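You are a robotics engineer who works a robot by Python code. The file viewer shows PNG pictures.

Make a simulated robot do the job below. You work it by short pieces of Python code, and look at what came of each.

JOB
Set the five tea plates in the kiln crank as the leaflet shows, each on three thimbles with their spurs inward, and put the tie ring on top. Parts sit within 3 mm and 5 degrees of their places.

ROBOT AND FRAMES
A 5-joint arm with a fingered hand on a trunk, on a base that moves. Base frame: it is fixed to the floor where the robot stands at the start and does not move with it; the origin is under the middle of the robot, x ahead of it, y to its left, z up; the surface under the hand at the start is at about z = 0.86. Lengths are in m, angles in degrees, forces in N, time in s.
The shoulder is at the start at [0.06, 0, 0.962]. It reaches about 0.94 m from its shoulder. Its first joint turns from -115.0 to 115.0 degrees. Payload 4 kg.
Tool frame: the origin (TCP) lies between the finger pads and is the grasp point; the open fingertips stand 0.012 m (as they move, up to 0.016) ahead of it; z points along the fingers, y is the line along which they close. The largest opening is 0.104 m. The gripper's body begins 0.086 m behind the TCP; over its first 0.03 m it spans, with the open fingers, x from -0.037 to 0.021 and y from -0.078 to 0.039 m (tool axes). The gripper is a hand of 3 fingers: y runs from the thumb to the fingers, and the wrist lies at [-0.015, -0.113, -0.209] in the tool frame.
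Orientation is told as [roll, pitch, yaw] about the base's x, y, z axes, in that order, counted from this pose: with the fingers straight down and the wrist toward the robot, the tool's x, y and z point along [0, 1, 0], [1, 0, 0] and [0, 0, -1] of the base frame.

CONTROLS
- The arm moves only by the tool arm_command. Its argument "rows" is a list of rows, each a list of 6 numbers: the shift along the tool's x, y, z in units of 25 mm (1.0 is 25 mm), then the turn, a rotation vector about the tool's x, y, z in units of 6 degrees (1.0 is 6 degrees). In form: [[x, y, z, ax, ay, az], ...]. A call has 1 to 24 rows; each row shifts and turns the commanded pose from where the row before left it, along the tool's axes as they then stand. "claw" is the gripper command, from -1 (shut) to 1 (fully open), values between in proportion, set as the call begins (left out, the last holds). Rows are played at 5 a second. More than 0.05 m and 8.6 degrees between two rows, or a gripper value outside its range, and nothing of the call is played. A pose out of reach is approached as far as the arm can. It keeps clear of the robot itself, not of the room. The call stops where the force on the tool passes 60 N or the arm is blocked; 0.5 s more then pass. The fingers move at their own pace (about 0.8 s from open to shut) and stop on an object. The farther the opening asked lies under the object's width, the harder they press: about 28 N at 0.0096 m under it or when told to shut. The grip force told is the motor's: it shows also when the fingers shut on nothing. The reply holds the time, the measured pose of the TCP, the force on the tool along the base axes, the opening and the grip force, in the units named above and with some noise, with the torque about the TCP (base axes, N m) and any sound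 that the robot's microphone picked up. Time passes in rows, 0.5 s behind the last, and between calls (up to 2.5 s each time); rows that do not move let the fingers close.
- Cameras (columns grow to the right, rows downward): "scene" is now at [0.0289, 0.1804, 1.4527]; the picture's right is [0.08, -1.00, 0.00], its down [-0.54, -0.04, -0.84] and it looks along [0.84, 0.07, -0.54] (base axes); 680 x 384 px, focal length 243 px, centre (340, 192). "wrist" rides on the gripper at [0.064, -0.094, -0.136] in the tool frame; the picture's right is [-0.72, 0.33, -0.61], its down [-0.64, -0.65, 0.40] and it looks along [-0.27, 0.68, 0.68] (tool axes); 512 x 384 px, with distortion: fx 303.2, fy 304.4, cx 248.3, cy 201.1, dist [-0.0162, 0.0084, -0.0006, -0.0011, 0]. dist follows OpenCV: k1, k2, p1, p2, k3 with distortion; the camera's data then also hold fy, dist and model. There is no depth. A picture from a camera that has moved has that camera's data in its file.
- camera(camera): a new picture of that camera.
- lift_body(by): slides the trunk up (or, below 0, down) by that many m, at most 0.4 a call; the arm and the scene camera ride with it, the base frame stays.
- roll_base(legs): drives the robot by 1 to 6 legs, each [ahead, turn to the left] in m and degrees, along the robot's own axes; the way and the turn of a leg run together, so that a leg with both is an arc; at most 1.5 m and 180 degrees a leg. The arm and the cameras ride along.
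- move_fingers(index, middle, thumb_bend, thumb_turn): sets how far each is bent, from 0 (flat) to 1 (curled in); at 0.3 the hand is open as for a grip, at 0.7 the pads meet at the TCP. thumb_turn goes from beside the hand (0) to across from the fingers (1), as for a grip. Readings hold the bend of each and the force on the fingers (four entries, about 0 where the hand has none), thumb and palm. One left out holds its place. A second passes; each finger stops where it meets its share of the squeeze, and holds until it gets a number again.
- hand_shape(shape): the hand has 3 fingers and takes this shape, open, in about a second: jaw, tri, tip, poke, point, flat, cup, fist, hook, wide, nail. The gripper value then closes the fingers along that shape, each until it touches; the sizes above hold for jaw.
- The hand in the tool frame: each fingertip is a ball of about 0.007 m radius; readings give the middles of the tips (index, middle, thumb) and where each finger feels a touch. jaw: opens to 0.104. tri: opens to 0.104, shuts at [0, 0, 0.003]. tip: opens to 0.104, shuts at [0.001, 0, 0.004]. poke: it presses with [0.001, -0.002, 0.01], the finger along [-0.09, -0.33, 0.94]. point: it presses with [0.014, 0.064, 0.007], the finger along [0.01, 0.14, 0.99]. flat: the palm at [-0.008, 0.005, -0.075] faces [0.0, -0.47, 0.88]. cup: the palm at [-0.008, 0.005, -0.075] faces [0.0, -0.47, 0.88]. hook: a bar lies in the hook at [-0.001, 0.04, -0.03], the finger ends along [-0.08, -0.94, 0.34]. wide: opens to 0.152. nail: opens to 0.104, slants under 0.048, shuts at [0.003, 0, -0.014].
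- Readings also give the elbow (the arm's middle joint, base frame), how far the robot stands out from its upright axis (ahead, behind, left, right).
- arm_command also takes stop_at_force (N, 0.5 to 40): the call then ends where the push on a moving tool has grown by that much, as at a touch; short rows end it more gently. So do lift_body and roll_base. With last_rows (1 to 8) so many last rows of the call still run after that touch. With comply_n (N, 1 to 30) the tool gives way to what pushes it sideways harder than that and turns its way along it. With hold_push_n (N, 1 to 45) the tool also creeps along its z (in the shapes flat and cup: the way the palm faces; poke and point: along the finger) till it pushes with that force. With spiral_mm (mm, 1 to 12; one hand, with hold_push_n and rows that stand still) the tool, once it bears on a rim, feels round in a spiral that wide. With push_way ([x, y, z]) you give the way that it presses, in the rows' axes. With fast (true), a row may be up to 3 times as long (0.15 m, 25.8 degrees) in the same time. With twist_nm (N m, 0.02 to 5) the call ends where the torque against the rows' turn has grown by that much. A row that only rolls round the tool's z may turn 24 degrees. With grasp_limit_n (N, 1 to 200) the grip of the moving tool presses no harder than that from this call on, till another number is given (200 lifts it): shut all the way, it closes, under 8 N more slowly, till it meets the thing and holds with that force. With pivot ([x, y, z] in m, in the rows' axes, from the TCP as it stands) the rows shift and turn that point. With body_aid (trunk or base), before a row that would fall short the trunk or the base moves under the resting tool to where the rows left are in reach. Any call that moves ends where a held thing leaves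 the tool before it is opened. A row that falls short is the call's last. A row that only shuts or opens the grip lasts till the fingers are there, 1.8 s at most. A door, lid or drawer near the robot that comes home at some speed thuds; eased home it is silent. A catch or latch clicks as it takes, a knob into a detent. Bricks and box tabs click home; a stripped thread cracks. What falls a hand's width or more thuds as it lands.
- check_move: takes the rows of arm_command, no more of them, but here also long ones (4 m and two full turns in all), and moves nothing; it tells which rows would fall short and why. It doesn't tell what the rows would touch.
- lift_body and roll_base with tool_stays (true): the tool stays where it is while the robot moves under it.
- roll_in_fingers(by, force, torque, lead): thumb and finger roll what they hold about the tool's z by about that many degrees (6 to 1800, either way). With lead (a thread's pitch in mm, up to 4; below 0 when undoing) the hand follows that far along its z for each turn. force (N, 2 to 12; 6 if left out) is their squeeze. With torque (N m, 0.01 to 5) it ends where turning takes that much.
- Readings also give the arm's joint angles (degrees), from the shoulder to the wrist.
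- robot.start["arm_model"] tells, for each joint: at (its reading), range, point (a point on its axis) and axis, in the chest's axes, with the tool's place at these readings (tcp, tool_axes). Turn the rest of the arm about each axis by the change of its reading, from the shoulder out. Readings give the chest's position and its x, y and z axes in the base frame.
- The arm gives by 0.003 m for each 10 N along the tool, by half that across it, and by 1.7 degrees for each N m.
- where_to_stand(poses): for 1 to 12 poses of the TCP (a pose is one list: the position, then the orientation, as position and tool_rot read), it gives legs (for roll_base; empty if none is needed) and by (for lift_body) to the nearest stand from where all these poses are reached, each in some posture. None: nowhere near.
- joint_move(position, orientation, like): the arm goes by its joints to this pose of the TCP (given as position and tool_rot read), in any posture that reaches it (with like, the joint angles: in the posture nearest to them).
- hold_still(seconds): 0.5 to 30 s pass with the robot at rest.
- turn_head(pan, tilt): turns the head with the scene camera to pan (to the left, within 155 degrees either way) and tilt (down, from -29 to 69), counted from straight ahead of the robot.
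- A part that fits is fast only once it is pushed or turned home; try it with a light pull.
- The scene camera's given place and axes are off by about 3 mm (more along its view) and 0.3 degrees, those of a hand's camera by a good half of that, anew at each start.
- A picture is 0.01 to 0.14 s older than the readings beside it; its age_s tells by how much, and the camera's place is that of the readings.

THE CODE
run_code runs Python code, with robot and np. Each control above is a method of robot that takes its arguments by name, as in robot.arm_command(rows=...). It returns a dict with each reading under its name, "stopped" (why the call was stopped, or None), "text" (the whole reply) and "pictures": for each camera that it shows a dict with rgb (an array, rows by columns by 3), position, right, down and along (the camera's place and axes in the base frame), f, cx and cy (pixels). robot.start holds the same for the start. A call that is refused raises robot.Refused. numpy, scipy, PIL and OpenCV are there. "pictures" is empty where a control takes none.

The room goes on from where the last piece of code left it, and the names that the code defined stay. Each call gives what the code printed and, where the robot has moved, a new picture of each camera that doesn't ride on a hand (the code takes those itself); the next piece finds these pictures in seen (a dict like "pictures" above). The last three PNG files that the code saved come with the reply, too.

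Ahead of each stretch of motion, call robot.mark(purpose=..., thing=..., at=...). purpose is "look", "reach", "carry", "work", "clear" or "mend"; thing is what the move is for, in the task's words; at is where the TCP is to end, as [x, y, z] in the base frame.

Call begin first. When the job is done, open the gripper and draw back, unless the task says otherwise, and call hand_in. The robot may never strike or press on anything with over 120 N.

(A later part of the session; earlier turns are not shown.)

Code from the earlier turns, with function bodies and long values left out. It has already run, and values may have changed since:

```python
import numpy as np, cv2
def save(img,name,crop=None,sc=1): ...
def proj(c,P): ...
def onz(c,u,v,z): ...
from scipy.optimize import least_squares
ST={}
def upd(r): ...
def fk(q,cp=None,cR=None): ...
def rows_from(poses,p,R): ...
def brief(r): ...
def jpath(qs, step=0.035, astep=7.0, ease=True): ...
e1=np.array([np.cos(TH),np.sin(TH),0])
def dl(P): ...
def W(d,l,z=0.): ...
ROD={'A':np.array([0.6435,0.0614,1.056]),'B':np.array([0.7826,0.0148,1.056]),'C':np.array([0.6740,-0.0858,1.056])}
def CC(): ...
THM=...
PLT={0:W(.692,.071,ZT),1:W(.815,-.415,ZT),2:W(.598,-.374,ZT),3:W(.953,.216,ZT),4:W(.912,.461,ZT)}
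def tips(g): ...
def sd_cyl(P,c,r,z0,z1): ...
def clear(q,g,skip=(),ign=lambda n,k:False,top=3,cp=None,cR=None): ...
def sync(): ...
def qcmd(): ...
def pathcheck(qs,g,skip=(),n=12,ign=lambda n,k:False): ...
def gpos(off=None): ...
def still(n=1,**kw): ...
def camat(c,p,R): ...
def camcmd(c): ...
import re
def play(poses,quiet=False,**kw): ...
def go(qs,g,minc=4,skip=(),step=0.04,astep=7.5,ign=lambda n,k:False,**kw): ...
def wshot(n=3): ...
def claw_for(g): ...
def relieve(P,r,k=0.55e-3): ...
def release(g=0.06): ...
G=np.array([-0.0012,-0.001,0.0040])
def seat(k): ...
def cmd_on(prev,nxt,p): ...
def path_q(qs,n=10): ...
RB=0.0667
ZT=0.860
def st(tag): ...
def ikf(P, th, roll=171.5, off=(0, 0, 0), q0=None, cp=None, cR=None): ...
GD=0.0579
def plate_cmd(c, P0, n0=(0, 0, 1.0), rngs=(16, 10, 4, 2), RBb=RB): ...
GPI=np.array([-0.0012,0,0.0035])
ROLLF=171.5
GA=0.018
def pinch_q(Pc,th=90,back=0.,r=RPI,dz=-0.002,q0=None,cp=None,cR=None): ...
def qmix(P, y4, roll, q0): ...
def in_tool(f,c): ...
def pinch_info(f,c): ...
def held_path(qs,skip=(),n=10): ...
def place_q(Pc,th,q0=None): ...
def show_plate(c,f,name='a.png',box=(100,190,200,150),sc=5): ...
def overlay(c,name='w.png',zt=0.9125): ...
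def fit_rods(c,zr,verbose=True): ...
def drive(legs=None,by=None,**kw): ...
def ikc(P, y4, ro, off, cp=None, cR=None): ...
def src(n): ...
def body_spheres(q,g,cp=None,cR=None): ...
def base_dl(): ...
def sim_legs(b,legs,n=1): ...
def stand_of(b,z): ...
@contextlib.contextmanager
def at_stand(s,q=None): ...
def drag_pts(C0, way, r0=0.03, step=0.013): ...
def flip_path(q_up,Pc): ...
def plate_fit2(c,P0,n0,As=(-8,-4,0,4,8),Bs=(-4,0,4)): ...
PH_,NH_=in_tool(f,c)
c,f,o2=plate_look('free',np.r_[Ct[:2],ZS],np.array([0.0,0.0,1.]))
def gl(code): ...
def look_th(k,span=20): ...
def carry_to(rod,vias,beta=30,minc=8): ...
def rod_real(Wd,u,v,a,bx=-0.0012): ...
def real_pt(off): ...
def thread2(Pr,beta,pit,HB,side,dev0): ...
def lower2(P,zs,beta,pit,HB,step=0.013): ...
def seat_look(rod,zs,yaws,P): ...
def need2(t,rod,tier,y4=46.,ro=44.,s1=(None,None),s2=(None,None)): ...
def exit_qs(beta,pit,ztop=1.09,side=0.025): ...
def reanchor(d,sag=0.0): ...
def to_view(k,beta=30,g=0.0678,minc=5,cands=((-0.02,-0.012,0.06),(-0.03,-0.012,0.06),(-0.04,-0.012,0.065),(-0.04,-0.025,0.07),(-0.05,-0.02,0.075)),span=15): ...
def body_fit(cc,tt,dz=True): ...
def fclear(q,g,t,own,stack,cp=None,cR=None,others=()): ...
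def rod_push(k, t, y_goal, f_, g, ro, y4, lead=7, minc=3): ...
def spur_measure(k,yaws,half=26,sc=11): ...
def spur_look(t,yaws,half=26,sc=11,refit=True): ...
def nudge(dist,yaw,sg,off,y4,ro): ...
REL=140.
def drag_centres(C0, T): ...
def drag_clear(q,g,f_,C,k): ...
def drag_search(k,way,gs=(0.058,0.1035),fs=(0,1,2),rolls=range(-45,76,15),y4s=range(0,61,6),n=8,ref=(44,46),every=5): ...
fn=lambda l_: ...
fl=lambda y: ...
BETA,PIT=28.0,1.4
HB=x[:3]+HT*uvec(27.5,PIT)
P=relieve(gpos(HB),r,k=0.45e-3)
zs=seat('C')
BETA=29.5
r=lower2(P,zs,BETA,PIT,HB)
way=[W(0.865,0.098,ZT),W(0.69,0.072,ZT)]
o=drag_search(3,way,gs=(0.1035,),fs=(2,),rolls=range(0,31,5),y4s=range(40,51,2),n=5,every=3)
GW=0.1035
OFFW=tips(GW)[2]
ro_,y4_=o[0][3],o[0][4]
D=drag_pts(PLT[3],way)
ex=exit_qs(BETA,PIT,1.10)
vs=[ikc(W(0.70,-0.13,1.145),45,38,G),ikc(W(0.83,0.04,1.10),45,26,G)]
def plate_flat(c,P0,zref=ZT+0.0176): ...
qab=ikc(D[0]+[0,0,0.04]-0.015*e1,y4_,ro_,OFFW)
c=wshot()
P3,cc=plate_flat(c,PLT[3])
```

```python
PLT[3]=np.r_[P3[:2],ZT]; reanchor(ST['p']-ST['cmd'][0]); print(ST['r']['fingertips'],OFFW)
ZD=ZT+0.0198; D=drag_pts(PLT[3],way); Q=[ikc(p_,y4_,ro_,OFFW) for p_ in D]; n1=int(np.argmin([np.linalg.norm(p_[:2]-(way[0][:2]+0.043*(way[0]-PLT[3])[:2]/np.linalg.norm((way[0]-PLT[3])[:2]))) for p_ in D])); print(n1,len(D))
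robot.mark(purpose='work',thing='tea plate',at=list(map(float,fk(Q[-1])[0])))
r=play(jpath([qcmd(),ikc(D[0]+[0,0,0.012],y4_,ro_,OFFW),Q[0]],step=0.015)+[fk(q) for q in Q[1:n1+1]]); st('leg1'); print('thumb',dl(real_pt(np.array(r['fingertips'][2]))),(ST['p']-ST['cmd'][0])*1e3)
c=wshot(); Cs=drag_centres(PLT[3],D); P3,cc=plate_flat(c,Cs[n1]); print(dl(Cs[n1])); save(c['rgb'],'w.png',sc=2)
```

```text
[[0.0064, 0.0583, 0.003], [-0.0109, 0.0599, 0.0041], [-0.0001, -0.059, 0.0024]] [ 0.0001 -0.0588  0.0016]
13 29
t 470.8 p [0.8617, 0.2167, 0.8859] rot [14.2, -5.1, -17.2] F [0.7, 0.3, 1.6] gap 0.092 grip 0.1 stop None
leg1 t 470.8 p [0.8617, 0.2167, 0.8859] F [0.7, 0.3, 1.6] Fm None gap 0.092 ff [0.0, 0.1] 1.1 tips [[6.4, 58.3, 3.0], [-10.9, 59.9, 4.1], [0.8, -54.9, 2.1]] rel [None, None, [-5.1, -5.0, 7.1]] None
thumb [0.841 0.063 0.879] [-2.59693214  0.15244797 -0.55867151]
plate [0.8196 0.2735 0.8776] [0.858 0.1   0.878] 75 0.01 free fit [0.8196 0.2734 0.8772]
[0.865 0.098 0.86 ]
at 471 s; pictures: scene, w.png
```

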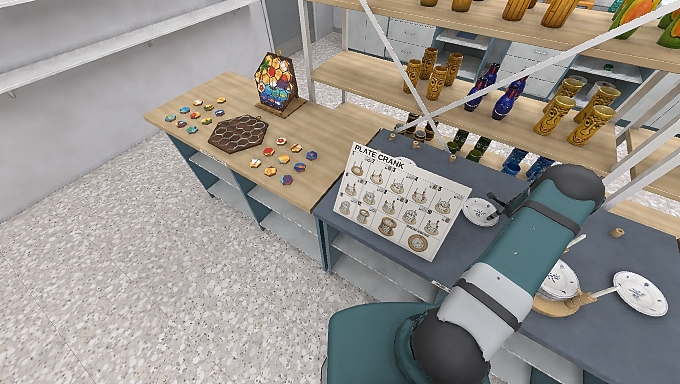

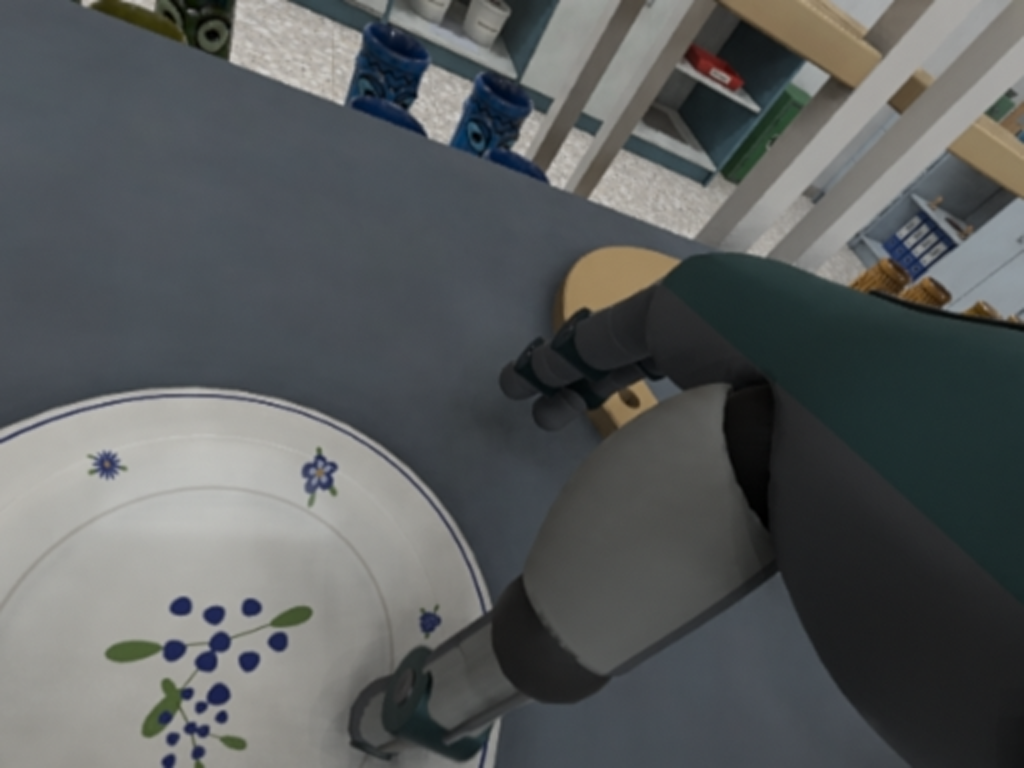

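```python
reanchor(ST['p']-ST['cmd'][0],-0.0003); T0=gpos(OFFW); T1=np.r_[W(0.645,0.071,0)[:2],ZD]
D2=list(np.linspace(T0,T1,16)[1:]); Q=[ikc(p_,y4_,ro_,OFFW) for p_ in D2]; print(Q[-1].round(),min(clear(q,GW,skip=('pl3',),ign=lambda n,k:k=='table')[0] for q in Q))
r=play([fk(q) for q in Q]); st('leg2'); print('thumb',dl(real_pt(np.array(r['fingertips'][2]))),(ST['p']-ST['cmd'][0])*1e3)
c=wshot(); P3,cc=plate_flat(c,W(0.688,0.072,ZT)); PLT[3]=np.r_[P3[:2],ZT]; save(c['rgb'],'w.png',sc=2)
```

```text
[ 50.  50. 127. -41.  20.] (26.9, 'base', 'm1')
t 476.8 p [0.6715, 0.1812, 0.8846] rot [14.3, -4.8, -22.0] F [2.2, 0.9, 2.8] gap 0.0902 grip 0.1 stop None
leg2 t 476.8 p [0.6715, 0.1812, 0.8846] F [2.2, 0.9, 2.8] Fm None gap 0.0902 ff [0.0, 0.0] 2.7 tips [[6.4, 58.3, 3.0], [-10.9, 59.9, 4.1], [0.6, -52.6, 2.1]] rel [None, None, [-5.5, -5.8, 6.6]] None
thumb [0.652 0.07  0.878] [ 0.46427752  1.63805161 -1.87220926]
plate [0.6597 0.2084 0.8776] [0.688 0.069 0.878] 86 0.05 free fit [0.6599 0.2084 0.877 ]
at 477 s; pictures: scene, w.png
```

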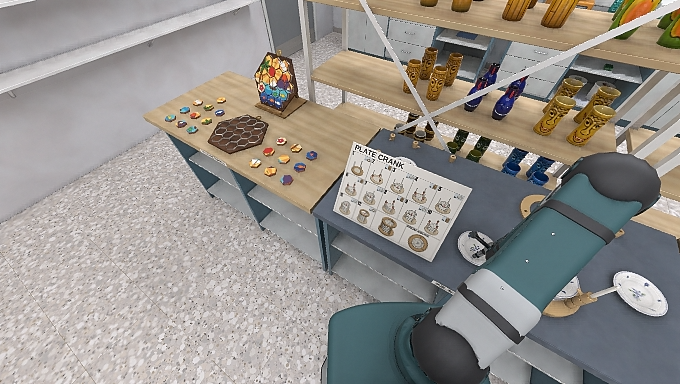

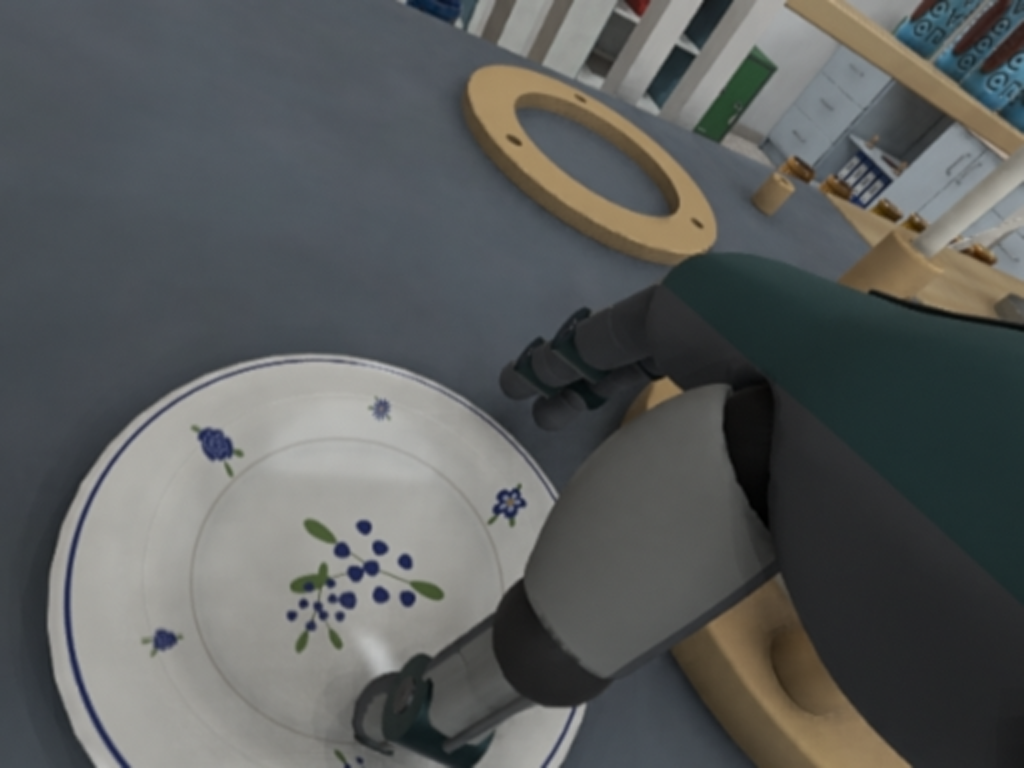

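```python
b0=base_dl(); Tn=real_pt(OFFW); Tl=dl(Tn)[:2]
def thumb_after(b):
    a_=np.radians(b[2]-b0[2]); v=Tl-b0[:2]; return b[:2]+np.array([v[0]*np.cos(a_)-v[1]*np.sin(a_),v[0]*np.sin(a_)+v[1]*np.cos(a_)])
sol=least_squares(lambda y:thumb_after(sim_legs(b0,[y])[-1])-[0.4935,0.064],[-0.2,14],x_scale=[0.1,10]).x; legs=[[float(sol[0]),float(sol[1])]]; tr=sim_legs(b0,legs)
sP=stand_of(tr[-1],ST['cp'][2]); shP=dl(sP[0]+0.06*sP[1][:,0]); print(Tl,np.round(legs,3),tr[-1],shP,np.degrees(np.arctan2(-0.143-shP[1],0.684-shP[0])),np.round([thumb_after(b_) for b_ in tr[::4]],3))
keepP=PLT.pop(3); print(min(clear(qcmd(),GW,cp=s[0],cR=s[1],ign=lambda n,k:k=='table')[0] for s in [stand_of(b_,ST['cp'][2]) for b_ in tr]))
with at_stand(sP):
    Pe=W(0.535,0.065,ZT); PLT[3]=Pe; q_up=ikc(W(0.4965,0.064,ZD+0.024),y4_,ro_,OFFW); F=flip_path(q_up,Pe+[0,0,0.0176]); print(np.round([q_up]+F)); print(pathcheck([q_up]+F,0.07)); PLT.pop(3)
    q=F[-1]; vs=[]
    for Pc_,th in ((Pe+[0,0,0.05],97),(W(0.57,0.058,0.99),97),(W(0.625,0.035,1.088),97),(W(0.662,-0.07,1.108),97),(np.r_[CC()[:2],1.092],97)):
        q,e=ikf(Pc_,th,ROLLF,PH_,q); vs.append(q); print(q.round(),round(e,1))
    print(held_path(vs))
PLT[3]=keepP
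```

```text
[0.646 0.073] [[-0.196 13.999]] [ 2.46350166e-02 -2.38976184e-03  4.65986560e+01] [0.066 0.041 1.239] -16.580090972434657 [[0.638 0.073]
 [0.608 0.074]
 [0.577 0.074]
 [0.547 0.071]
 [0.516 0.068]]
(20.9, 'base', 'm0')
[[ 49.  46. 128. -38.  20.]
 [ 51.  49. 141. -62.  45.]
 [ 50.  61. 146. -79. 110.]
 [ 45.  71. 144. -87. 160.]
 [ 44.  74. 142. -89. 172.]]
[(5.7, 'pl3', 'm0'), (33.4, 'table', 'm0'), (57.1, 'sp8', 'm2'), (60.2, 'sp3', 'm1')]
[ 43.  70. 141. -91. 172.] 0.0
[ 44.  51. 146. -77. 172.] 0.0
[ 47.  28. 145. -53. 172.] 0.0
[ 57.  27. 137. -44. 172.] 0.0
[ 63.  33. 129. -43. 172.] 0.0
[(19.2, 'rodA'), (28.8, 'table'), (31.2, 'rodB')]
at 477 s; pictures: none, as the robot has not moved
```

```python
r=play([fk(ikc(gpos(OFFW)+[0,0,0.002],y4_,ro_,OFFW))]); st('eased')
robot.mark(purpose='work',thing='tea plate',at=list(map(float,W(0.545,0.04,0.886))))
r=drive(legs); st('pulled'); print(base_dl(),'thumb',dl(real_pt(np.array(r['fingertips'][2]))))
c=wshot(); P3,cc=plate_flat(c,W(0.535,0.067,ZT)); PLT[3]=np.r_[P3[:2],ZT]; save(c['rgb'],'w.png',sc=2)
```

```text
t 480.0 p [0.672, 0.1791, 0.8878] rot [14.2, -4.9, -21.9] F [0.6, -0.2, 0.7] gap 0.0947 grip 0.1 stop None
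eased t 480.0 p [0.672, 0.1791, 0.8878] F [0.6, -0.2, 0.7] Fm None gap 0.0947 ff [0.1, 0.0] 0.9 tips [[6.4, 58.3, 3.0], [-10.9, 59.9, 4.1], [0.2, -56.7, 1.9]] rel [None, None, [-4.9, -6.2, 6.0]] None
base [0.0225, 0.0042, 58.7] shoulder [0.064 0.043 1.239] dev [ 0.3  1.4 -2.6] None
pulled t 483.9 p [0.5276, 0.1551, 0.8858] F [0.1, 0.3, -0.1] Fm None gap 0.0966 ff [0.1, 0.0] 0.7 tips [[6.4, 58.3, 3.0], [-10.9, 59.9, 4.1], [-0.3, -58.0, 1.5]] rel [None, None, [-4.5, -7.2, 5.6]] None
[ 2.30e-02 -0.00e+00  4.69e+01] thumb [0.494 0.063 0.879]
plate [0.5081 0.173  0.8776] [0.533 0.065 0.878] 95 0.0 free fit [0.5086 0.1732 0.8764]
at 484 s; pictures: scene, w.png
```

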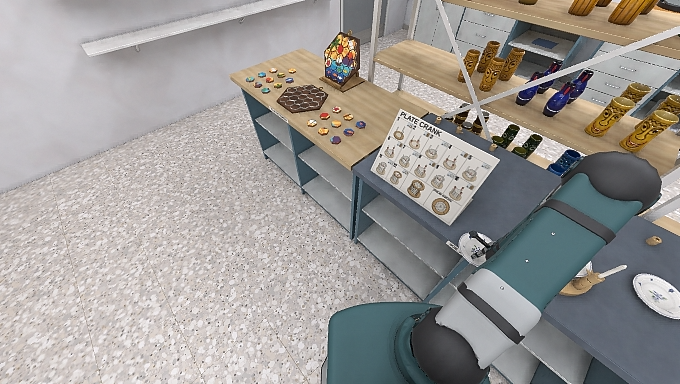

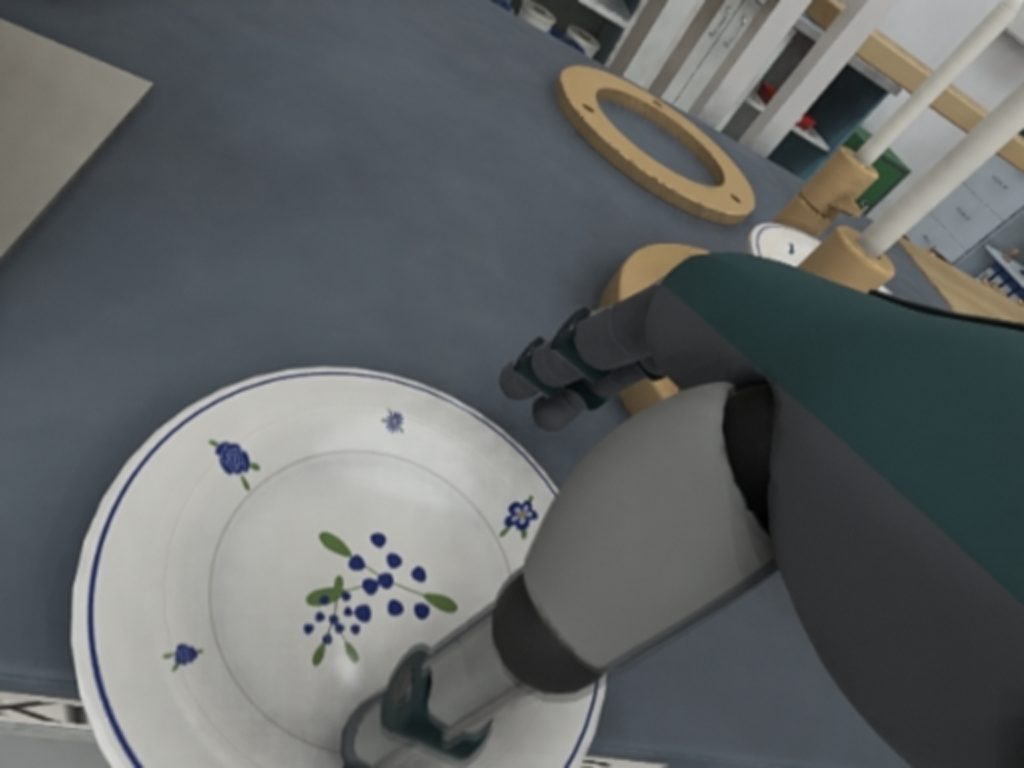

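```python
def flip_path2(q_up,Pc):
    q_pre=pinch_q(Pc,90,back=0.032,q0=np.r_[q_up[:4],ROLLF]); Pp=fk(q_pre)[0]; Pu=fk(q_up)[0]
    vs=[qmix(Pu*(1-s)+Pp*s+[0,0,h],y4,ro,q_up) for s,h,ro,y4 in ((0.40,0.016,60,46),(0.80,0.022,115,47),(1.0,0.008,160,51))]
    return vs+[q_pre]
reanchor(ST['p']-ST['cmd'][0]); Pc=np.r_[PLT[3][:2],ZT+0.0176]
q_up=ikc(gpos(OFFW)+[0,0,0.03]+0.004*e1,y4_,ro_,OFFW); F=flip_path2(q_up,Pc); print(np.round([q_up]+F)); print(pathcheck([q_up]+F[:1],0.09),pathcheck([q_up]+F,0.05),pathcheck([q_up]+F,GA))
assert pathcheck([q_up]+F,0.05)[0][0]>5 and np.max(np.array(F)[:,2])<145.8
robot.mark(purpose='reach',thing='tea plate',at=list(map(float,fk(pinch_q(Pc,90,q0=F[-1]))[0])))
play(jpath([qcmd(),q_up],step=0.02),quiet=True)
r=play(jpath([q_up]+F,step=0.02,astep=15),fast=True,claw=claw_for(GA)); st('pre')
c=wshot(); f=plate_fit2(c,Pc,np.array([0,0,1.])); print(f,c['dev']); pinch_info(f,c); show_plate(c,f,box=(60,150,300,220),sc=4)
```

```text
[[ 50.  45. 129. -37.  20.]
 [ 51.  48. 139. -52.  60.]
 [ 50.  58. 145. -70. 115.]
 [ 45.  70. 143. -85. 160.]
 [ 44.  74. 141. -88. 172.]]
[(13.4, 'pl3', 'm0'), (31.4, 'table', 'm0'), (53.2, 'sp8', 'm2'), (56.1, 'sp3', 'm1')] [(-4.0, 'pl3', 'm0'), (24.7, 'table', 'm0'), (58.0, 'sp8', 'm2'), (63.4, 'sp3', 'm2')] [(2.4, 'pl3', 'm0'), (32.8, 'table', 'm0'), (60.7, 'sp8', 'm2'), (67.2, 'sp3', 'm2')]
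Traceback (most recent call last):
  File "code269", line 7, in <module>
    assert pathcheck([q_up]+F,0.05)[0][0]>5 and np.max(np.array(F)[:,2])<145.8
           ^^^^^^^^^^^^^^^^^^^^^^^^^^^^^^^^^^^^^^^^^^^^^^^^^^^^^^^^^^^^^^^^^^^
AssertionError
at 484 s; pictures: none, as the robot has not moved
```

```python
def flip_opt(q_up,Pc,want=0.013):
    q_pre=pinch_q(Pc,90,back=0.032,q0=np.r_[q_up[:4],ROLLF]); Pp=fk(q_pre)[0]; Pu=fk(q_up)[0]
    def build(x):
        return [ikc(Pu*(1-s)+Pp*s+[0,0,h],y4,ro,np.zeros(3)) for s,h,ro,y4 in ((x[0],x[1],60,x[2]),(x[3],x[4],115,x[5]),(1.0,x[6],160,x[7]))]
    def cost(x):
        vs=build(x)
        if any(v is None for v in vs): return 1e6
        Q,L=path_q([q_up]+vs+[q_pre],6); pen=0
        for i,q in enumerate(Q):
            s=i/len(Q); g=max(GA,0.1035-0.26*s); w=1
            for g_ in {round(g,3),round(max(GA,g-0.035),3)}:
                Sp,N=body_spheres(q,g_); w=min(w,(sd_cyl(Sp[:45,:3],np.r_[Pc[:2],ZT],0.07,ZT,ZT+0.0195)-Sp[:45,3]).min())
            pen+=max(want-w,0)**2*1e6+max(q[2]-145.3,0)**2*20
        return pen+L
    x=np.array([0.45,0.03,42,0.85,0.025,44,0.01,50]); cb=cost(x); rs=np.random.RandomState(0)
    for i in range(260):
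        y=x+rs.randn(8)*np.array([0.06,0.004,2.5,0.05,0.004,2.5,0.003,2])*(rs.rand(8)<0.4); cc_=cost(y)
        if cc_<cb: x,cb=y,cc_
    print(x.round(3),round(cb,1)); return build(x)+[q_pre]
F=flip_opt(q_up,Pc); print(np.round([q_up]+F)); print(pathcheck([q_up]+F[:1],0.09),pathcheck([q_up]+F,0.05),pathcheck([q_up]+F,GA))
```

```text
[ 1.8400e-01  3.5000e-02  4.9238e+01  9.2300e-01  3.2000e-02  5.6529e+01
 -1.0000e-02  5.2967e+01] 21.4
[[ 50.  45. 129. -37.  20.]
 [ 51.  44. 138. -51.  60.]
 [ 50.  67. 145. -89. 115.]
 [ 45.  75. 140. -88. 160.]
 [ 44.  74. 141. -88. 172.]]
[(23.0, 'pl3', 't0'), (41.0, 'table', 't0'), (53.2, 'sp8', 'm2'), (56.1, 'sp3', 'm1')] [(7.1, 'pl3', 'm0'), (38.8, 'table', 'm0'), (58.0, 'sp8', 'm2'), (63.4, 'sp3', 'm2')] [(13.9, 'pl3', 'm0'), (43.5, 'table', 'm0'), (60.7, 'sp8', 'm2'), (67.2, 'sp3', 'm2')]
at 484 s; pictures: none, as the robot has not moved
```

```python
robot.mark(purpose='reach',thing='tea plate',at=list(map(float,fk(pinch_q(Pc,90,q0=F[-1]))[0])))
play(jpath([qcmd(),q_up],step=0.02),quiet=True)
r=play(jpath([q_up]+F,step=0.02,astep=14),fast=True,claw=claw_for(GA)); st('pre')
c=wshot(); f=plate_fit2(c,Pc,np.array([0,0,1.])); print(f,c['dev']); pinch_info(f,c); show_plate(c,f,box=(60,150,300,220),sc=4)
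```

```text
t 487.7 p [0.4359, 0.1431, 0.9212] rot [72.4, 33.4, -55.2] F [-0.6, 0.7, -0.8] gap 0.0177 grip 0.1 stop None
pre t 487.7 p [0.4359, 0.1431, 0.9212] F [-0.6, 0.7, -0.8] Fm None gap 0.0177 ff [0.0, 0.1] 0.0 tips [[5.9, 14.3, 4.4], [-10.9, 16.2, 2.7], [0.0, -16.2, 3.6]] rel [None, None, None] None
(array([0.4992837 , 0.15687818, 0.87548432]), array([0.08750166, 0.08907309, 0.9921741 ]), 28, 0.172) [23.79317745 55.19625114 78.26412591]
plate in tool [10.3  1.5 82.5] n [ 0.063 -0.992  0.113] tips (r,h) [(76.2, -21.7), (80.1, -24.9), (81.1, 8.0)] tilt 7.2 [0.088 0.089 0.992]
at 488 s; pictures: scene, a.png
```

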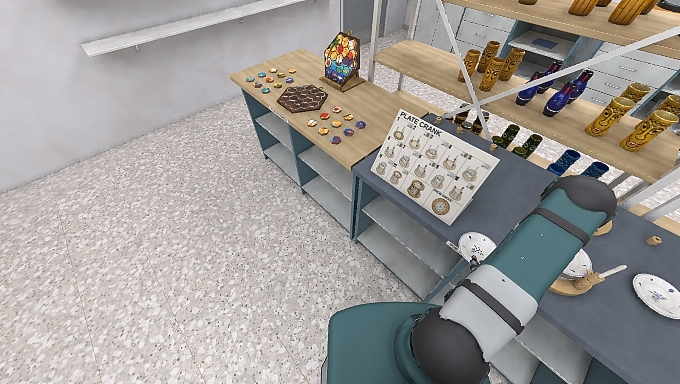

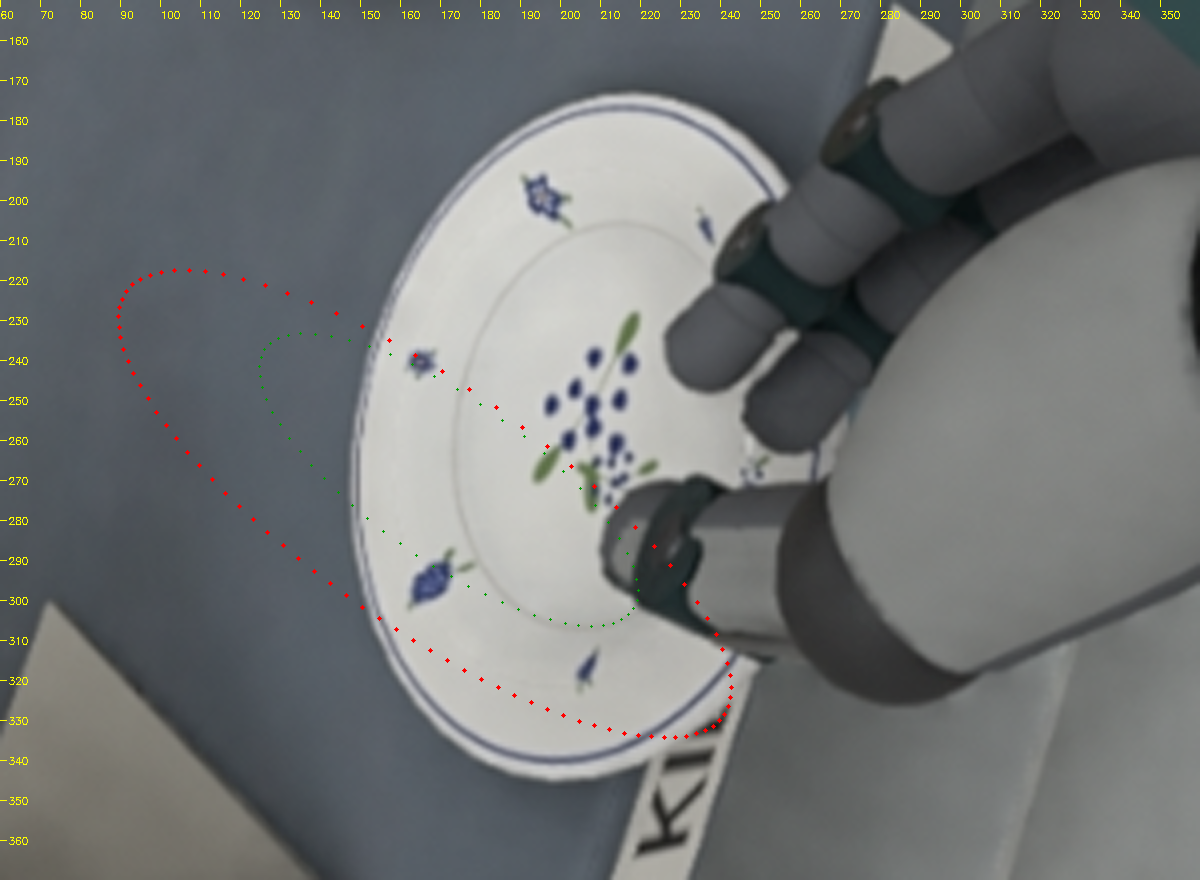

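```python
print(ST['r']['text']); print(ST['q'],qcmd()); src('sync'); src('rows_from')
```

```text
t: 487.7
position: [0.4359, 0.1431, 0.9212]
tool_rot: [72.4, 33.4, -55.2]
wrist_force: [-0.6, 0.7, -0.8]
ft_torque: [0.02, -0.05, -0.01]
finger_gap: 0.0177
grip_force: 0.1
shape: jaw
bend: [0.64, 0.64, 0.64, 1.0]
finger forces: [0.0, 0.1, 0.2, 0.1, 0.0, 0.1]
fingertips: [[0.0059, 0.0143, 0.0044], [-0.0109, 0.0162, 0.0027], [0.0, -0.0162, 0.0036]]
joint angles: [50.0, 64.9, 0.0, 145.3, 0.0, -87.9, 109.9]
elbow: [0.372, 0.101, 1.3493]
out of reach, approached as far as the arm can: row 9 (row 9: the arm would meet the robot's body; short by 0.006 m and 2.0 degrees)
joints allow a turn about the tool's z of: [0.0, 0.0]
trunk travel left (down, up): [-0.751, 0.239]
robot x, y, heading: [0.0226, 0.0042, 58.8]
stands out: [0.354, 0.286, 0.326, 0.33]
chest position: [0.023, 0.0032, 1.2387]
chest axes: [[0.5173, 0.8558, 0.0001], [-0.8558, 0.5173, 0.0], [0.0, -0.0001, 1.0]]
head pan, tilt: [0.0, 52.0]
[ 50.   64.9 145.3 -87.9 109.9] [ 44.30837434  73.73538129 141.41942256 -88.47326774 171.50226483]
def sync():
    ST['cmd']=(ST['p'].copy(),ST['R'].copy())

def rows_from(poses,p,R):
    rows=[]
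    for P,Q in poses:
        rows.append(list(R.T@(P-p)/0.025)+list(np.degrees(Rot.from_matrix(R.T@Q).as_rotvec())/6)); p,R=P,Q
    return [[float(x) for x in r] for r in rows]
at 488 s; pictures: none, as the robot has not moved
```

```python
def play(poses,quiet=False,**kw):
    r=None
    for i in range(0,len(poses),24):
        ch=poses[i:i+24]; c0=ST['cmd']
        r=upd(robot.arm_command(rows=rows_from(ch,*c0),**kw))
        if 'out of reach' in r['text']:
            print([l for l in r['text'].split('\n') if 'out of reach' in l]); sync(); raise RuntimeError('row fell short')
        if r['stopped']:
            m=re.search(r'row (\d+)',r['stopped'])
            if m and "on the row's line" in r['stopped']:
                k=int(m.group(1)); al=[c0]+list(ch); ST['cmd']=cmd_on(al[k-1],al[k],ST['p'])
            else: sync()
            break
        ST['cmd']=ch[-1]
    if not quiet: brief(r)
    return r
def chk(poses):
    r=robot.check_move(rows=rows_from(poses[:24],*ST['cmd'])); return r['text']
print(robot.check_move(rows=[[0.]*6])['text'])
sync(); ST['cmd']=fk(qcmd()); print(chk(jpath([qcmd()]+F[2:],step=0.02,astep=7)))
```

```text
every row is in reach
fingertips at the last pose, as now bent (base frame): [[0.449, 0.133, 0.915], [0.439, 0.136, 0.901], [0.43, 0.155, 0.928]]
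every row is in reach
fingertips at the last pose, as now bent (base frame): [[0.424, 0.132, 0.86], [0.417, 0.148, 0.857], [0.42, 0.141, 0.89]]
at 488 s; pictures: scene
```

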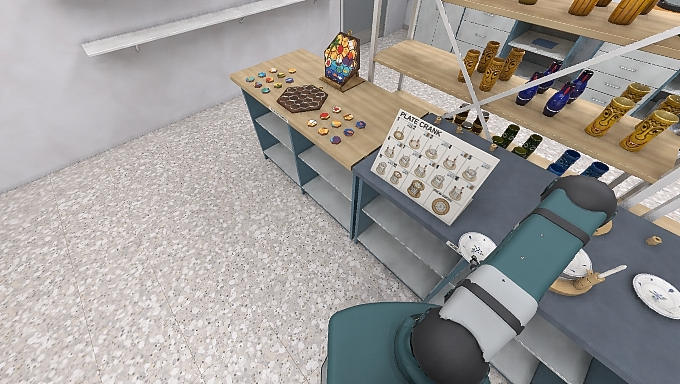

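```python
q_in=pinch_q(Pc,90,q0=F[-1]); P0=fk(q_in)[0]+fk(q_in)[1]@GPI
qs=[ikf(P0+[0,0,h],th,ROLLF,GPI,q_in)[0] for h,th in ((0.012,93),(0.036,97))]; q=qs[-1]; vs=[]
for Pc_,th in ((W(0.575,0.058,0.975),97),(W(0.635,0.04,1.085),97),(W(0.668,-0.07,1.108),97),(np.r_[CC()[:2],1.092],97)):
    q=place_q(Pc_,th,q); vs.append(q)
print(np.round(qs+vs)); PP=[fk(q_) for q_ in F[2:]+[q_in]+qs]+jpath([qs[-1]]+vs,step=0.03)[:19]; print(len(PP),chk(PP))
```

```text
[[ 44.  71. 139. -86. 172.]
 [ 44.  70. 141. -91. 172.]
 [ 45.  54. 144. -78. 172.]
 [ 47.  29. 143. -52. 172.]
 [ 57.  28. 136. -44. 172.]
 [ 64.  33. 129. -42. 172.]]
19 every row is in reach
fingertips at the last pose, as now bent (base frame): [[0.641, -0.011, 1.077], [0.64, 0.006, 1.074], [0.637, -0.001, 1.107]]
at 488 s; pictures: scene
```

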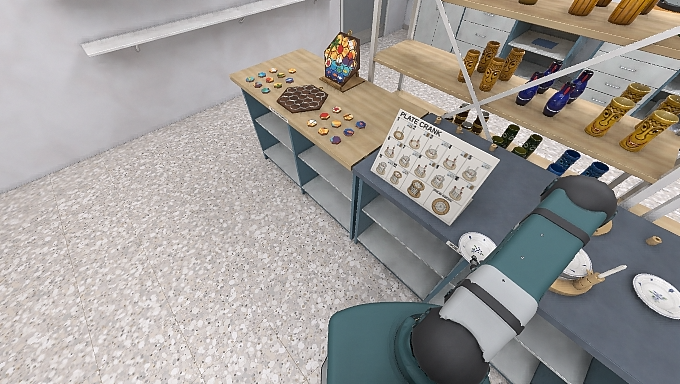

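```python
print(pathcheck([qcmd()]+F[2:],GA)); PP=jpath([qcmd()]+F[2:],step=0.02,astep=12); assert 'every row' in chk(PP) and pathcheck([qcmd()]+F[2:],GA)[0][0]>8
r=play(PP,fast=True); st('pre')
c=wshot(); f=plate_fit2(c,Pc,np.array([0,0,1.])); print(f,c['dev']); pinch_info(f,c); show_plate(c,f,box=(60,150,300,220),sc=4)
```

```text
[(2.3, 'pl3', 'i0'), (39.1, 'table', 'i0'), (152.4, 'leaflet', 't0'), (157.5, 'base', 'i1')]
Traceback (most recent call last):
  File "code275", line 1, in <module>
    print(pathcheck([qcmd()]+F[2:],GA)); PP=jpath([qcmd()]+F[2:],step=0.02,astep=12); assert 'every row' in chk(PP) and pathcheck([qcmd()]+F[2:],GA)[0][0]>8
                                                                                             ^^^^^^^^^^^^^^^^^^^^^^^^^^^^^^^^^^^^^^^^^^^^^^^^^^^^^^^^^^^^^^^
AssertionError
at 488 s; pictures: scene
```

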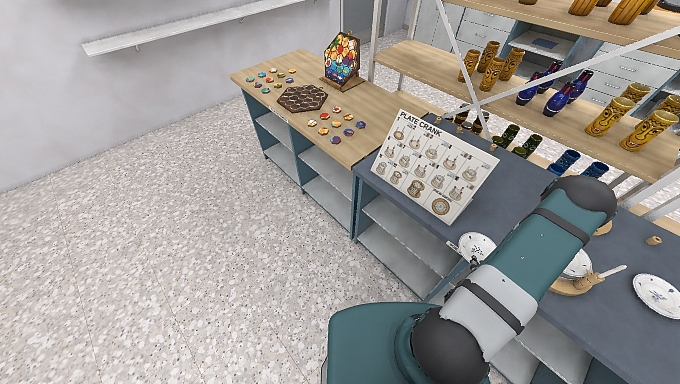

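```python
P0=ST['cmd'][0]; Pp=fk(F[-1])[0]; ok=None
for y4,h,bk in ((52,0.024,0.0),(50,0.024,0.002),(49,0.02,0.002),(51,0.018,0.0)):
    v=ikc(Pp+[0,0,h]-bk*e1,y4,130,np.zeros(3))
    if v is None: continue
    qs=[qcmd(),v]+F[2:]; PP=jpath(qs,step=0.02,astep=12); pc=pathcheck(qs,GA)[0]; tx=chk(PP); print(y4,h,v.round(),pc,tx[:60])
    if pc[0]>9 and 'every row' in tx: ok=PP; break
assert ok is not None
r=play(ok,fast=True); st('pre')
c=wshot(); f=plate_fit2(c,Pc,np.array([0,0,1.])); print(f,c['dev']); pinch_info(f,c); show_plate(c,f,box=(60,150,300,220),sc=4)
```

```text
52 0.024 [ 48.  67. 146. -85. 130.] (13.2, 'pl3', 'm0') would fall short: row 1, 2, 3 (row 1: the arm would meet the
50 0.024 [ 48.  65. 146. -82. 130.] (14.8, 'pl3', 'm0') would fall short: row 1, 2, 3, 4 (row 1: the arm would meet 
49 0.02 [ 48.  65. 146. -80. 130.] (13.4, 'pl3', 'm0') would fall short: row 1, 2, 3, 4 (row 1: the arm would meet 
51 0.018 [ 48.  67. 145. -83. 130.] (11.1, 'pl3', 'm0') would fall short: row 1, 2, 3, 4 (row 1: the arm would meet 
Traceback (most recent call last):
  File "code276", line 7, in <module>
    assert ok is not None
           ^^^^^^^^^^^^^^
AssertionError
at 488 s; pictures: scene
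```

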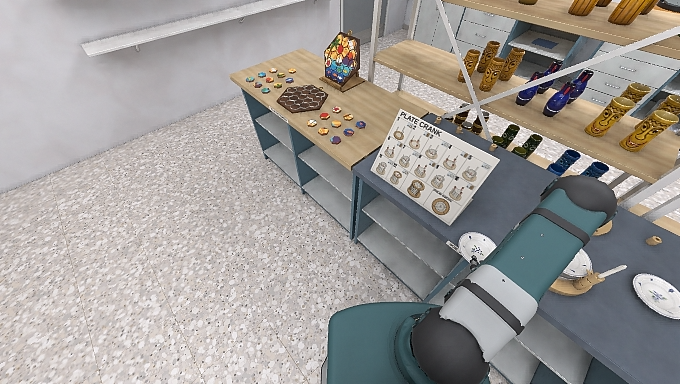

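```python
drive(by=0.06,tool_stays=True); sync(); ST['cmd']=fk(qcmd())
q_pre=pinch_q(Pc,90,back=0.032,q0=F[-1]); Pp=fk(q_pre)[0]
qs=[qcmd(),ikc(Pp+[0,0,0.024],52,130,np.zeros(3)),ikc(Pp+[0,0,0.004],53,160,np.zeros(3)),q_pre]; PP=jpath(qs,step=0.02,astep=12); pc=pathcheck(qs,GA)[0]; tx=chk(PP); print(np.round(qs),pc,tx[:200])
assert pc[0]>9 and 'every row' in tx
r=play(PP,fast=True); st('pre')
c=wshot(); f=plate_fit2(c,Pc,np.array([0,0,1.])); print(f,c['dev']); pinch_info(f,c); show_plate(c,f,box=(60,150,300,220),sc=4)
```

```text
base [0.0226, 0.0042, 58.8] shoulder [0.064 0.042 1.297] dev [0.4 0.2 0.2] None
[[ 50.  76. 137. -91. 110.]
 [ 48.  78. 137. -87. 130.]
 [ 45.  83. 133. -89. 160.]
 [ 44.  84. 132. -89. 172.]] (12.4, 'pl3', 'm0') every row is in reach
fingertips at the last pose, as now bent (base frame): [[0.424, 0.132, 0.859], [0.419, 0.148, 0.857], [0.42, 0.141, 0.891]]
t 490.8 p [0.4192, 0.1396, 0.8747] rot [87.5, 83.3, -72.9] F [-0.2, 0.3, 0.0] gap 0.0174 grip 0.0 stop None
pre t 490.8 p [0.4192, 0.1396, 0.8747] F [-0.2, 0.3, 0.0] Fm None gap 0.0174 ff [0.1, 0.1] 0.1 tips [[5.6, 16.5, 3.8], [-11.1, 15.5, 3.3], [-0.1, -17.0, 3.2]] rel [None, None, None] None
(array([0.50651795, 0.17217281, 0.87697925]), array([-0.0041092 ,  0.00226722,  0.99998899]), 90, 0.0) [-0.28753889 -1.65624196 -0.86904605]
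plate in tool [-1.4 -1.4 94.3] n [ 0.115 -0.993 -0.003] tips (r,h) [(91.0, -16.7), (91.3, -17.6), (91.0, 15.9)] tilt 0.3 [-0.004  0.002  1.   ]
at 491 s; pictures: scene, a.png
```

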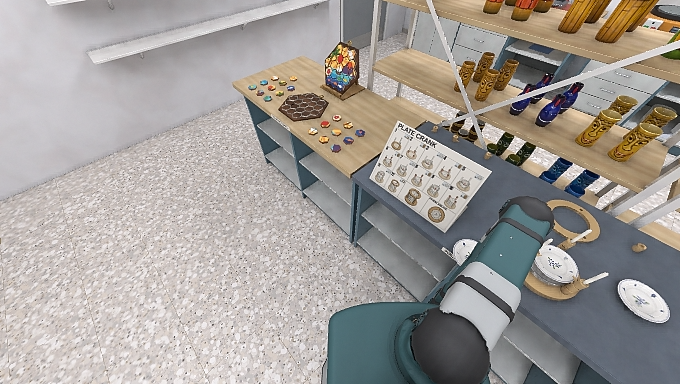

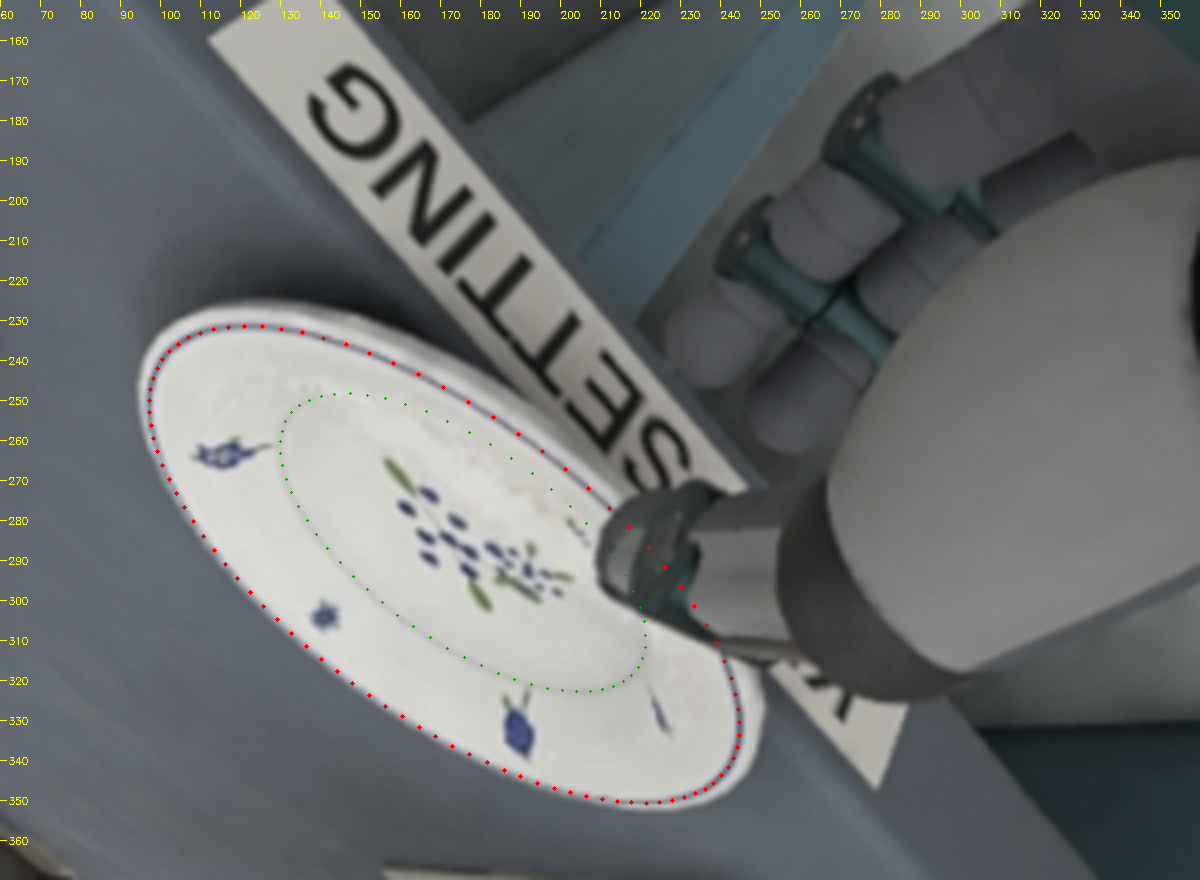

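```python
def pinch_plate(Pc):
    q_in=pinch_q(Pc,90,q0=qcmd())
    play([fk(pinch_q(Pc,90,back=0.015,q0=q_in)),fk(pinch_q(Pc,90,back=0.004,q0=q_in)),fk(q_in)],quiet=True)
    c=wshot(); f=plate_fit2(c,Pc,np.array([0,0,1.])); pinch_info(f,c)
    P_,n_=in_tool(f,c); rr_=[np.linalg.norm((np.array(t_)-P_)-((np.array(t_)-P_)@n_)*n_) for t_ in ST['r']['fingertips']]
    assert 0.0585<np.mean(rr_)<0.0635
    still(1,claw=-1,grasp_limit_n=200); r=still(1); st('pinched'); assert r['grip_force']>20 and min(r['finger forces'][:2])>3
def lift_plate(k):
    global PH_,NH_
    robot.mark(purpose='carry',thing='tea plate',at=[float(CC()[0]-0.061),float(CC()[1]),float(seat('A')-0.009)])
    P0=gpos(GPI); qs=[ikf(P0+[0,0,h],th,ROLLF,GPI,qcmd())[0] for h,th in ((0.004,91),(0.012,93),(0.024,95.5),(0.036,97))]
    play([fk(q) for q in qs],quiet=True); st('lifted'); PLT.pop(k)
    c=wshot(); p,R=c['cmd']; f=plate_fit2(c,p+R@PH_,R@NH_); print(f); pinch_info(f,c); show_plate(c,f,box=(60,150,300,220),sc=4); PH_,NH_=in_tool(f,c)
pinch_plate(f[0].copy()); lift_plate(3)
```

```text
plate in tool [ 0.4 -2.  64.6] n [ 0.114 -0.993 -0.003] tips (r,h) [(61.3, -17.6), (62.1, -18.5), (61.4, 15.0)] tilt 0.3 [-0.005  0.003  1.   ]
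t 493.0 p [0.4464, 0.1499, 0.8735] rot [87.6, 83.3, -72.3] F [-0.6, 0.7, -0.2] gap 0.0004 grip 27.9 stop None
t 493.5 p [0.4463, 0.1499, 0.8738] rot [87.4, 83.4, -72.5] F [-0.9, -0.8, 0.1] gap 0.0 grip 28.5 stop None
pinched t 493.5 p [0.4463, 0.1499, 0.8738] F [-0.9, -0.8, 0.1] Fm [-0.04, -0.11, 0.49] gap 0.0 ff [17.7, 7.8] 25.9 tips [[6.4, 6.5, 4.3], [-12.3, 5.7, 2.8], [1.2, -6.4, 2.7]] rel [[-0.1, -3.4, -1.0], [1.4, -5.3, -0.3], [-1.6, 4.5, 0.4]] None
lifted t 494.7 p [0.4454, 0.1472, 0.9107] F [0.4, -0.8, -1.4] Fm None gap 0.0 ff [17.5, 10.7] 26.7 tips [[7.6, 5.6, 4.2], [-9.8, 6.2, 3.1], [1.2, -6.4, 2.7]] rel [[0.3, -2.8, -0.3], [0.2, -4.0, 1.3], [-0.3, 4.4, -0.1]] None
(array([0.50717676, 0.17139522, 0.90913099]), array([0.01542209, 0.11488137, 0.9932595 ]), 88, 0.05)
plate in tool [-1.5  9.3 63.7] n [ 0.025 -0.984  0.174] tips (r,h) [(59.9, -6.5), (60.7, -7.7), (62.8, 4.9)] tilt 6.7 [0.015 0.115 0.993]
at 495 s; pictures: scene, a.png
```

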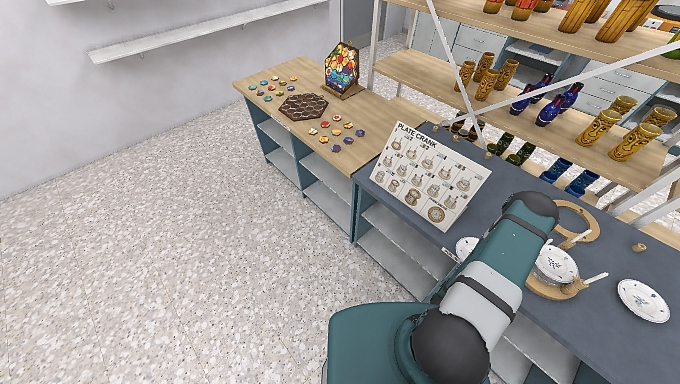

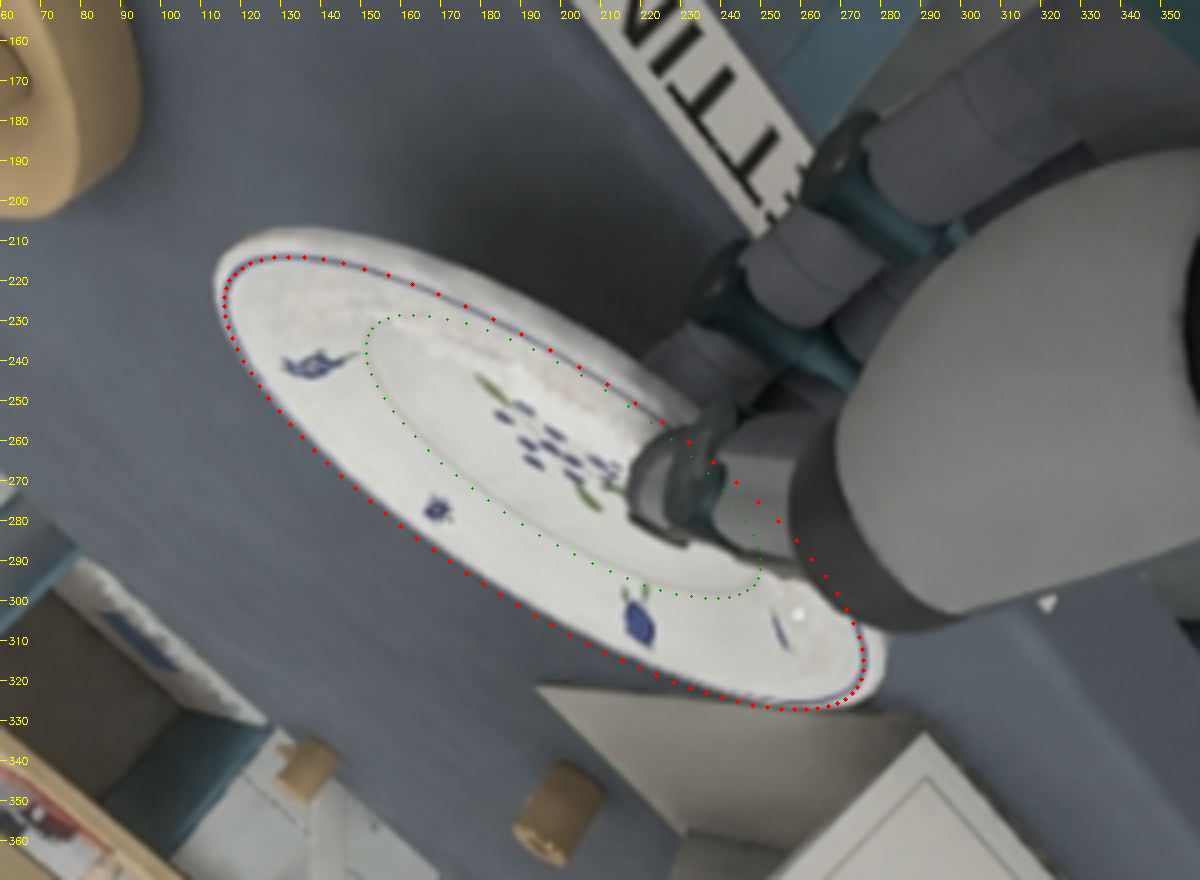

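```python
def carry_plate(vias):
    global PH_,NH_
    vs=[]; q=qcmd()
    for Pc_,th in vias+[(np.r_[CC()[:2],1.092],98)]:
        q=place_q(Pc_,th,q); vs.append(q)
    hp=held_path([qcmd()]+vs); PP=jpath([qcmd()]+vs,step=0.03); tx=chk(PP); print(np.round(vs),hp,len(PP),tx[:100]); assert hp[0][0]>14 and 'every row' in tx
    go(vs,0.005,minc=10,step=0.03,quiet=True); st('above')
    c=wshot(); p,R=c['cmd']; f=plate_fit2(c,p+R@PH_,R@NH_); print(f,c['dev']); pinch_info(f,c); overlay(c,zt=seat('A')); PH_,NH_=in_tool(f,c); return c,f
c,f=carry_plate([(W(0.565,0.058,0.99),98),(W(0.615,0.033,1.088),98),(W(0.657,-0.07,1.108),98)])
print(fit_rods(c,{'C':(0.975,1.045),'B':(0.975,1.0)})*1e3)
```

```text
[[ 45.  64. 140. -85. 172.]
 [ 48.  42. 143. -66. 172.]
 [ 57.  39. 135. -55. 172.]
 [ 63.  44. 127. -52. 172.]] [(24.1, 'rodA'), (26.3, 'table'), (31.1, 'rodB')] 14 every row is in reach
fingertips at the last pose, as now bent (base frame): [[0.64, -0.01, 1.085], 
clear [(36.5, 'rodA', 'm1'), (37.4, 'table', 'm1'), (72.6, 'rodC', 'i1'), (84.4, 'th8', 'm2')]
above t 498.0 p [0.6356, -0.001, 1.0891] F [-0.7, 0.3, -1.6] Fm None gap 0.0 ff [17.9, 10.6] 26.9 tips [[7.6, 5.6, 4.2], [-9.8, 6.2, 3.1], [1.3, -6.8, 2.4]] rel [[-0.9, -3.7, -0.7], [0.7, -4.6, 0.2], [0.2, 4.6, 0.7]] None
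(array([6.99442817e-01, 2.91753869e-04, 1.08942070e+00]), array([0.07082095, 0.12510397, 0.98961275]), 80, 0.002) [ 0.28592281  0.25374452 -3.18096465]
plate in tool [-2.6 11.7 63.7] n [ 0.004 -0.978  0.209] tips (r,h) [(60.3, -6.4), (60.8, -7.2), (63.9, 5.4)] tilt 8.3 [0.071 0.125 0.99 ]
C 24 [0.15 0.99] 0.11 width 1.03
B 5 [-0.24  0.97] 0.05 width 1.01
[0.14136191 0.09023523]
at 498 s; pictures: scene, w.png
```

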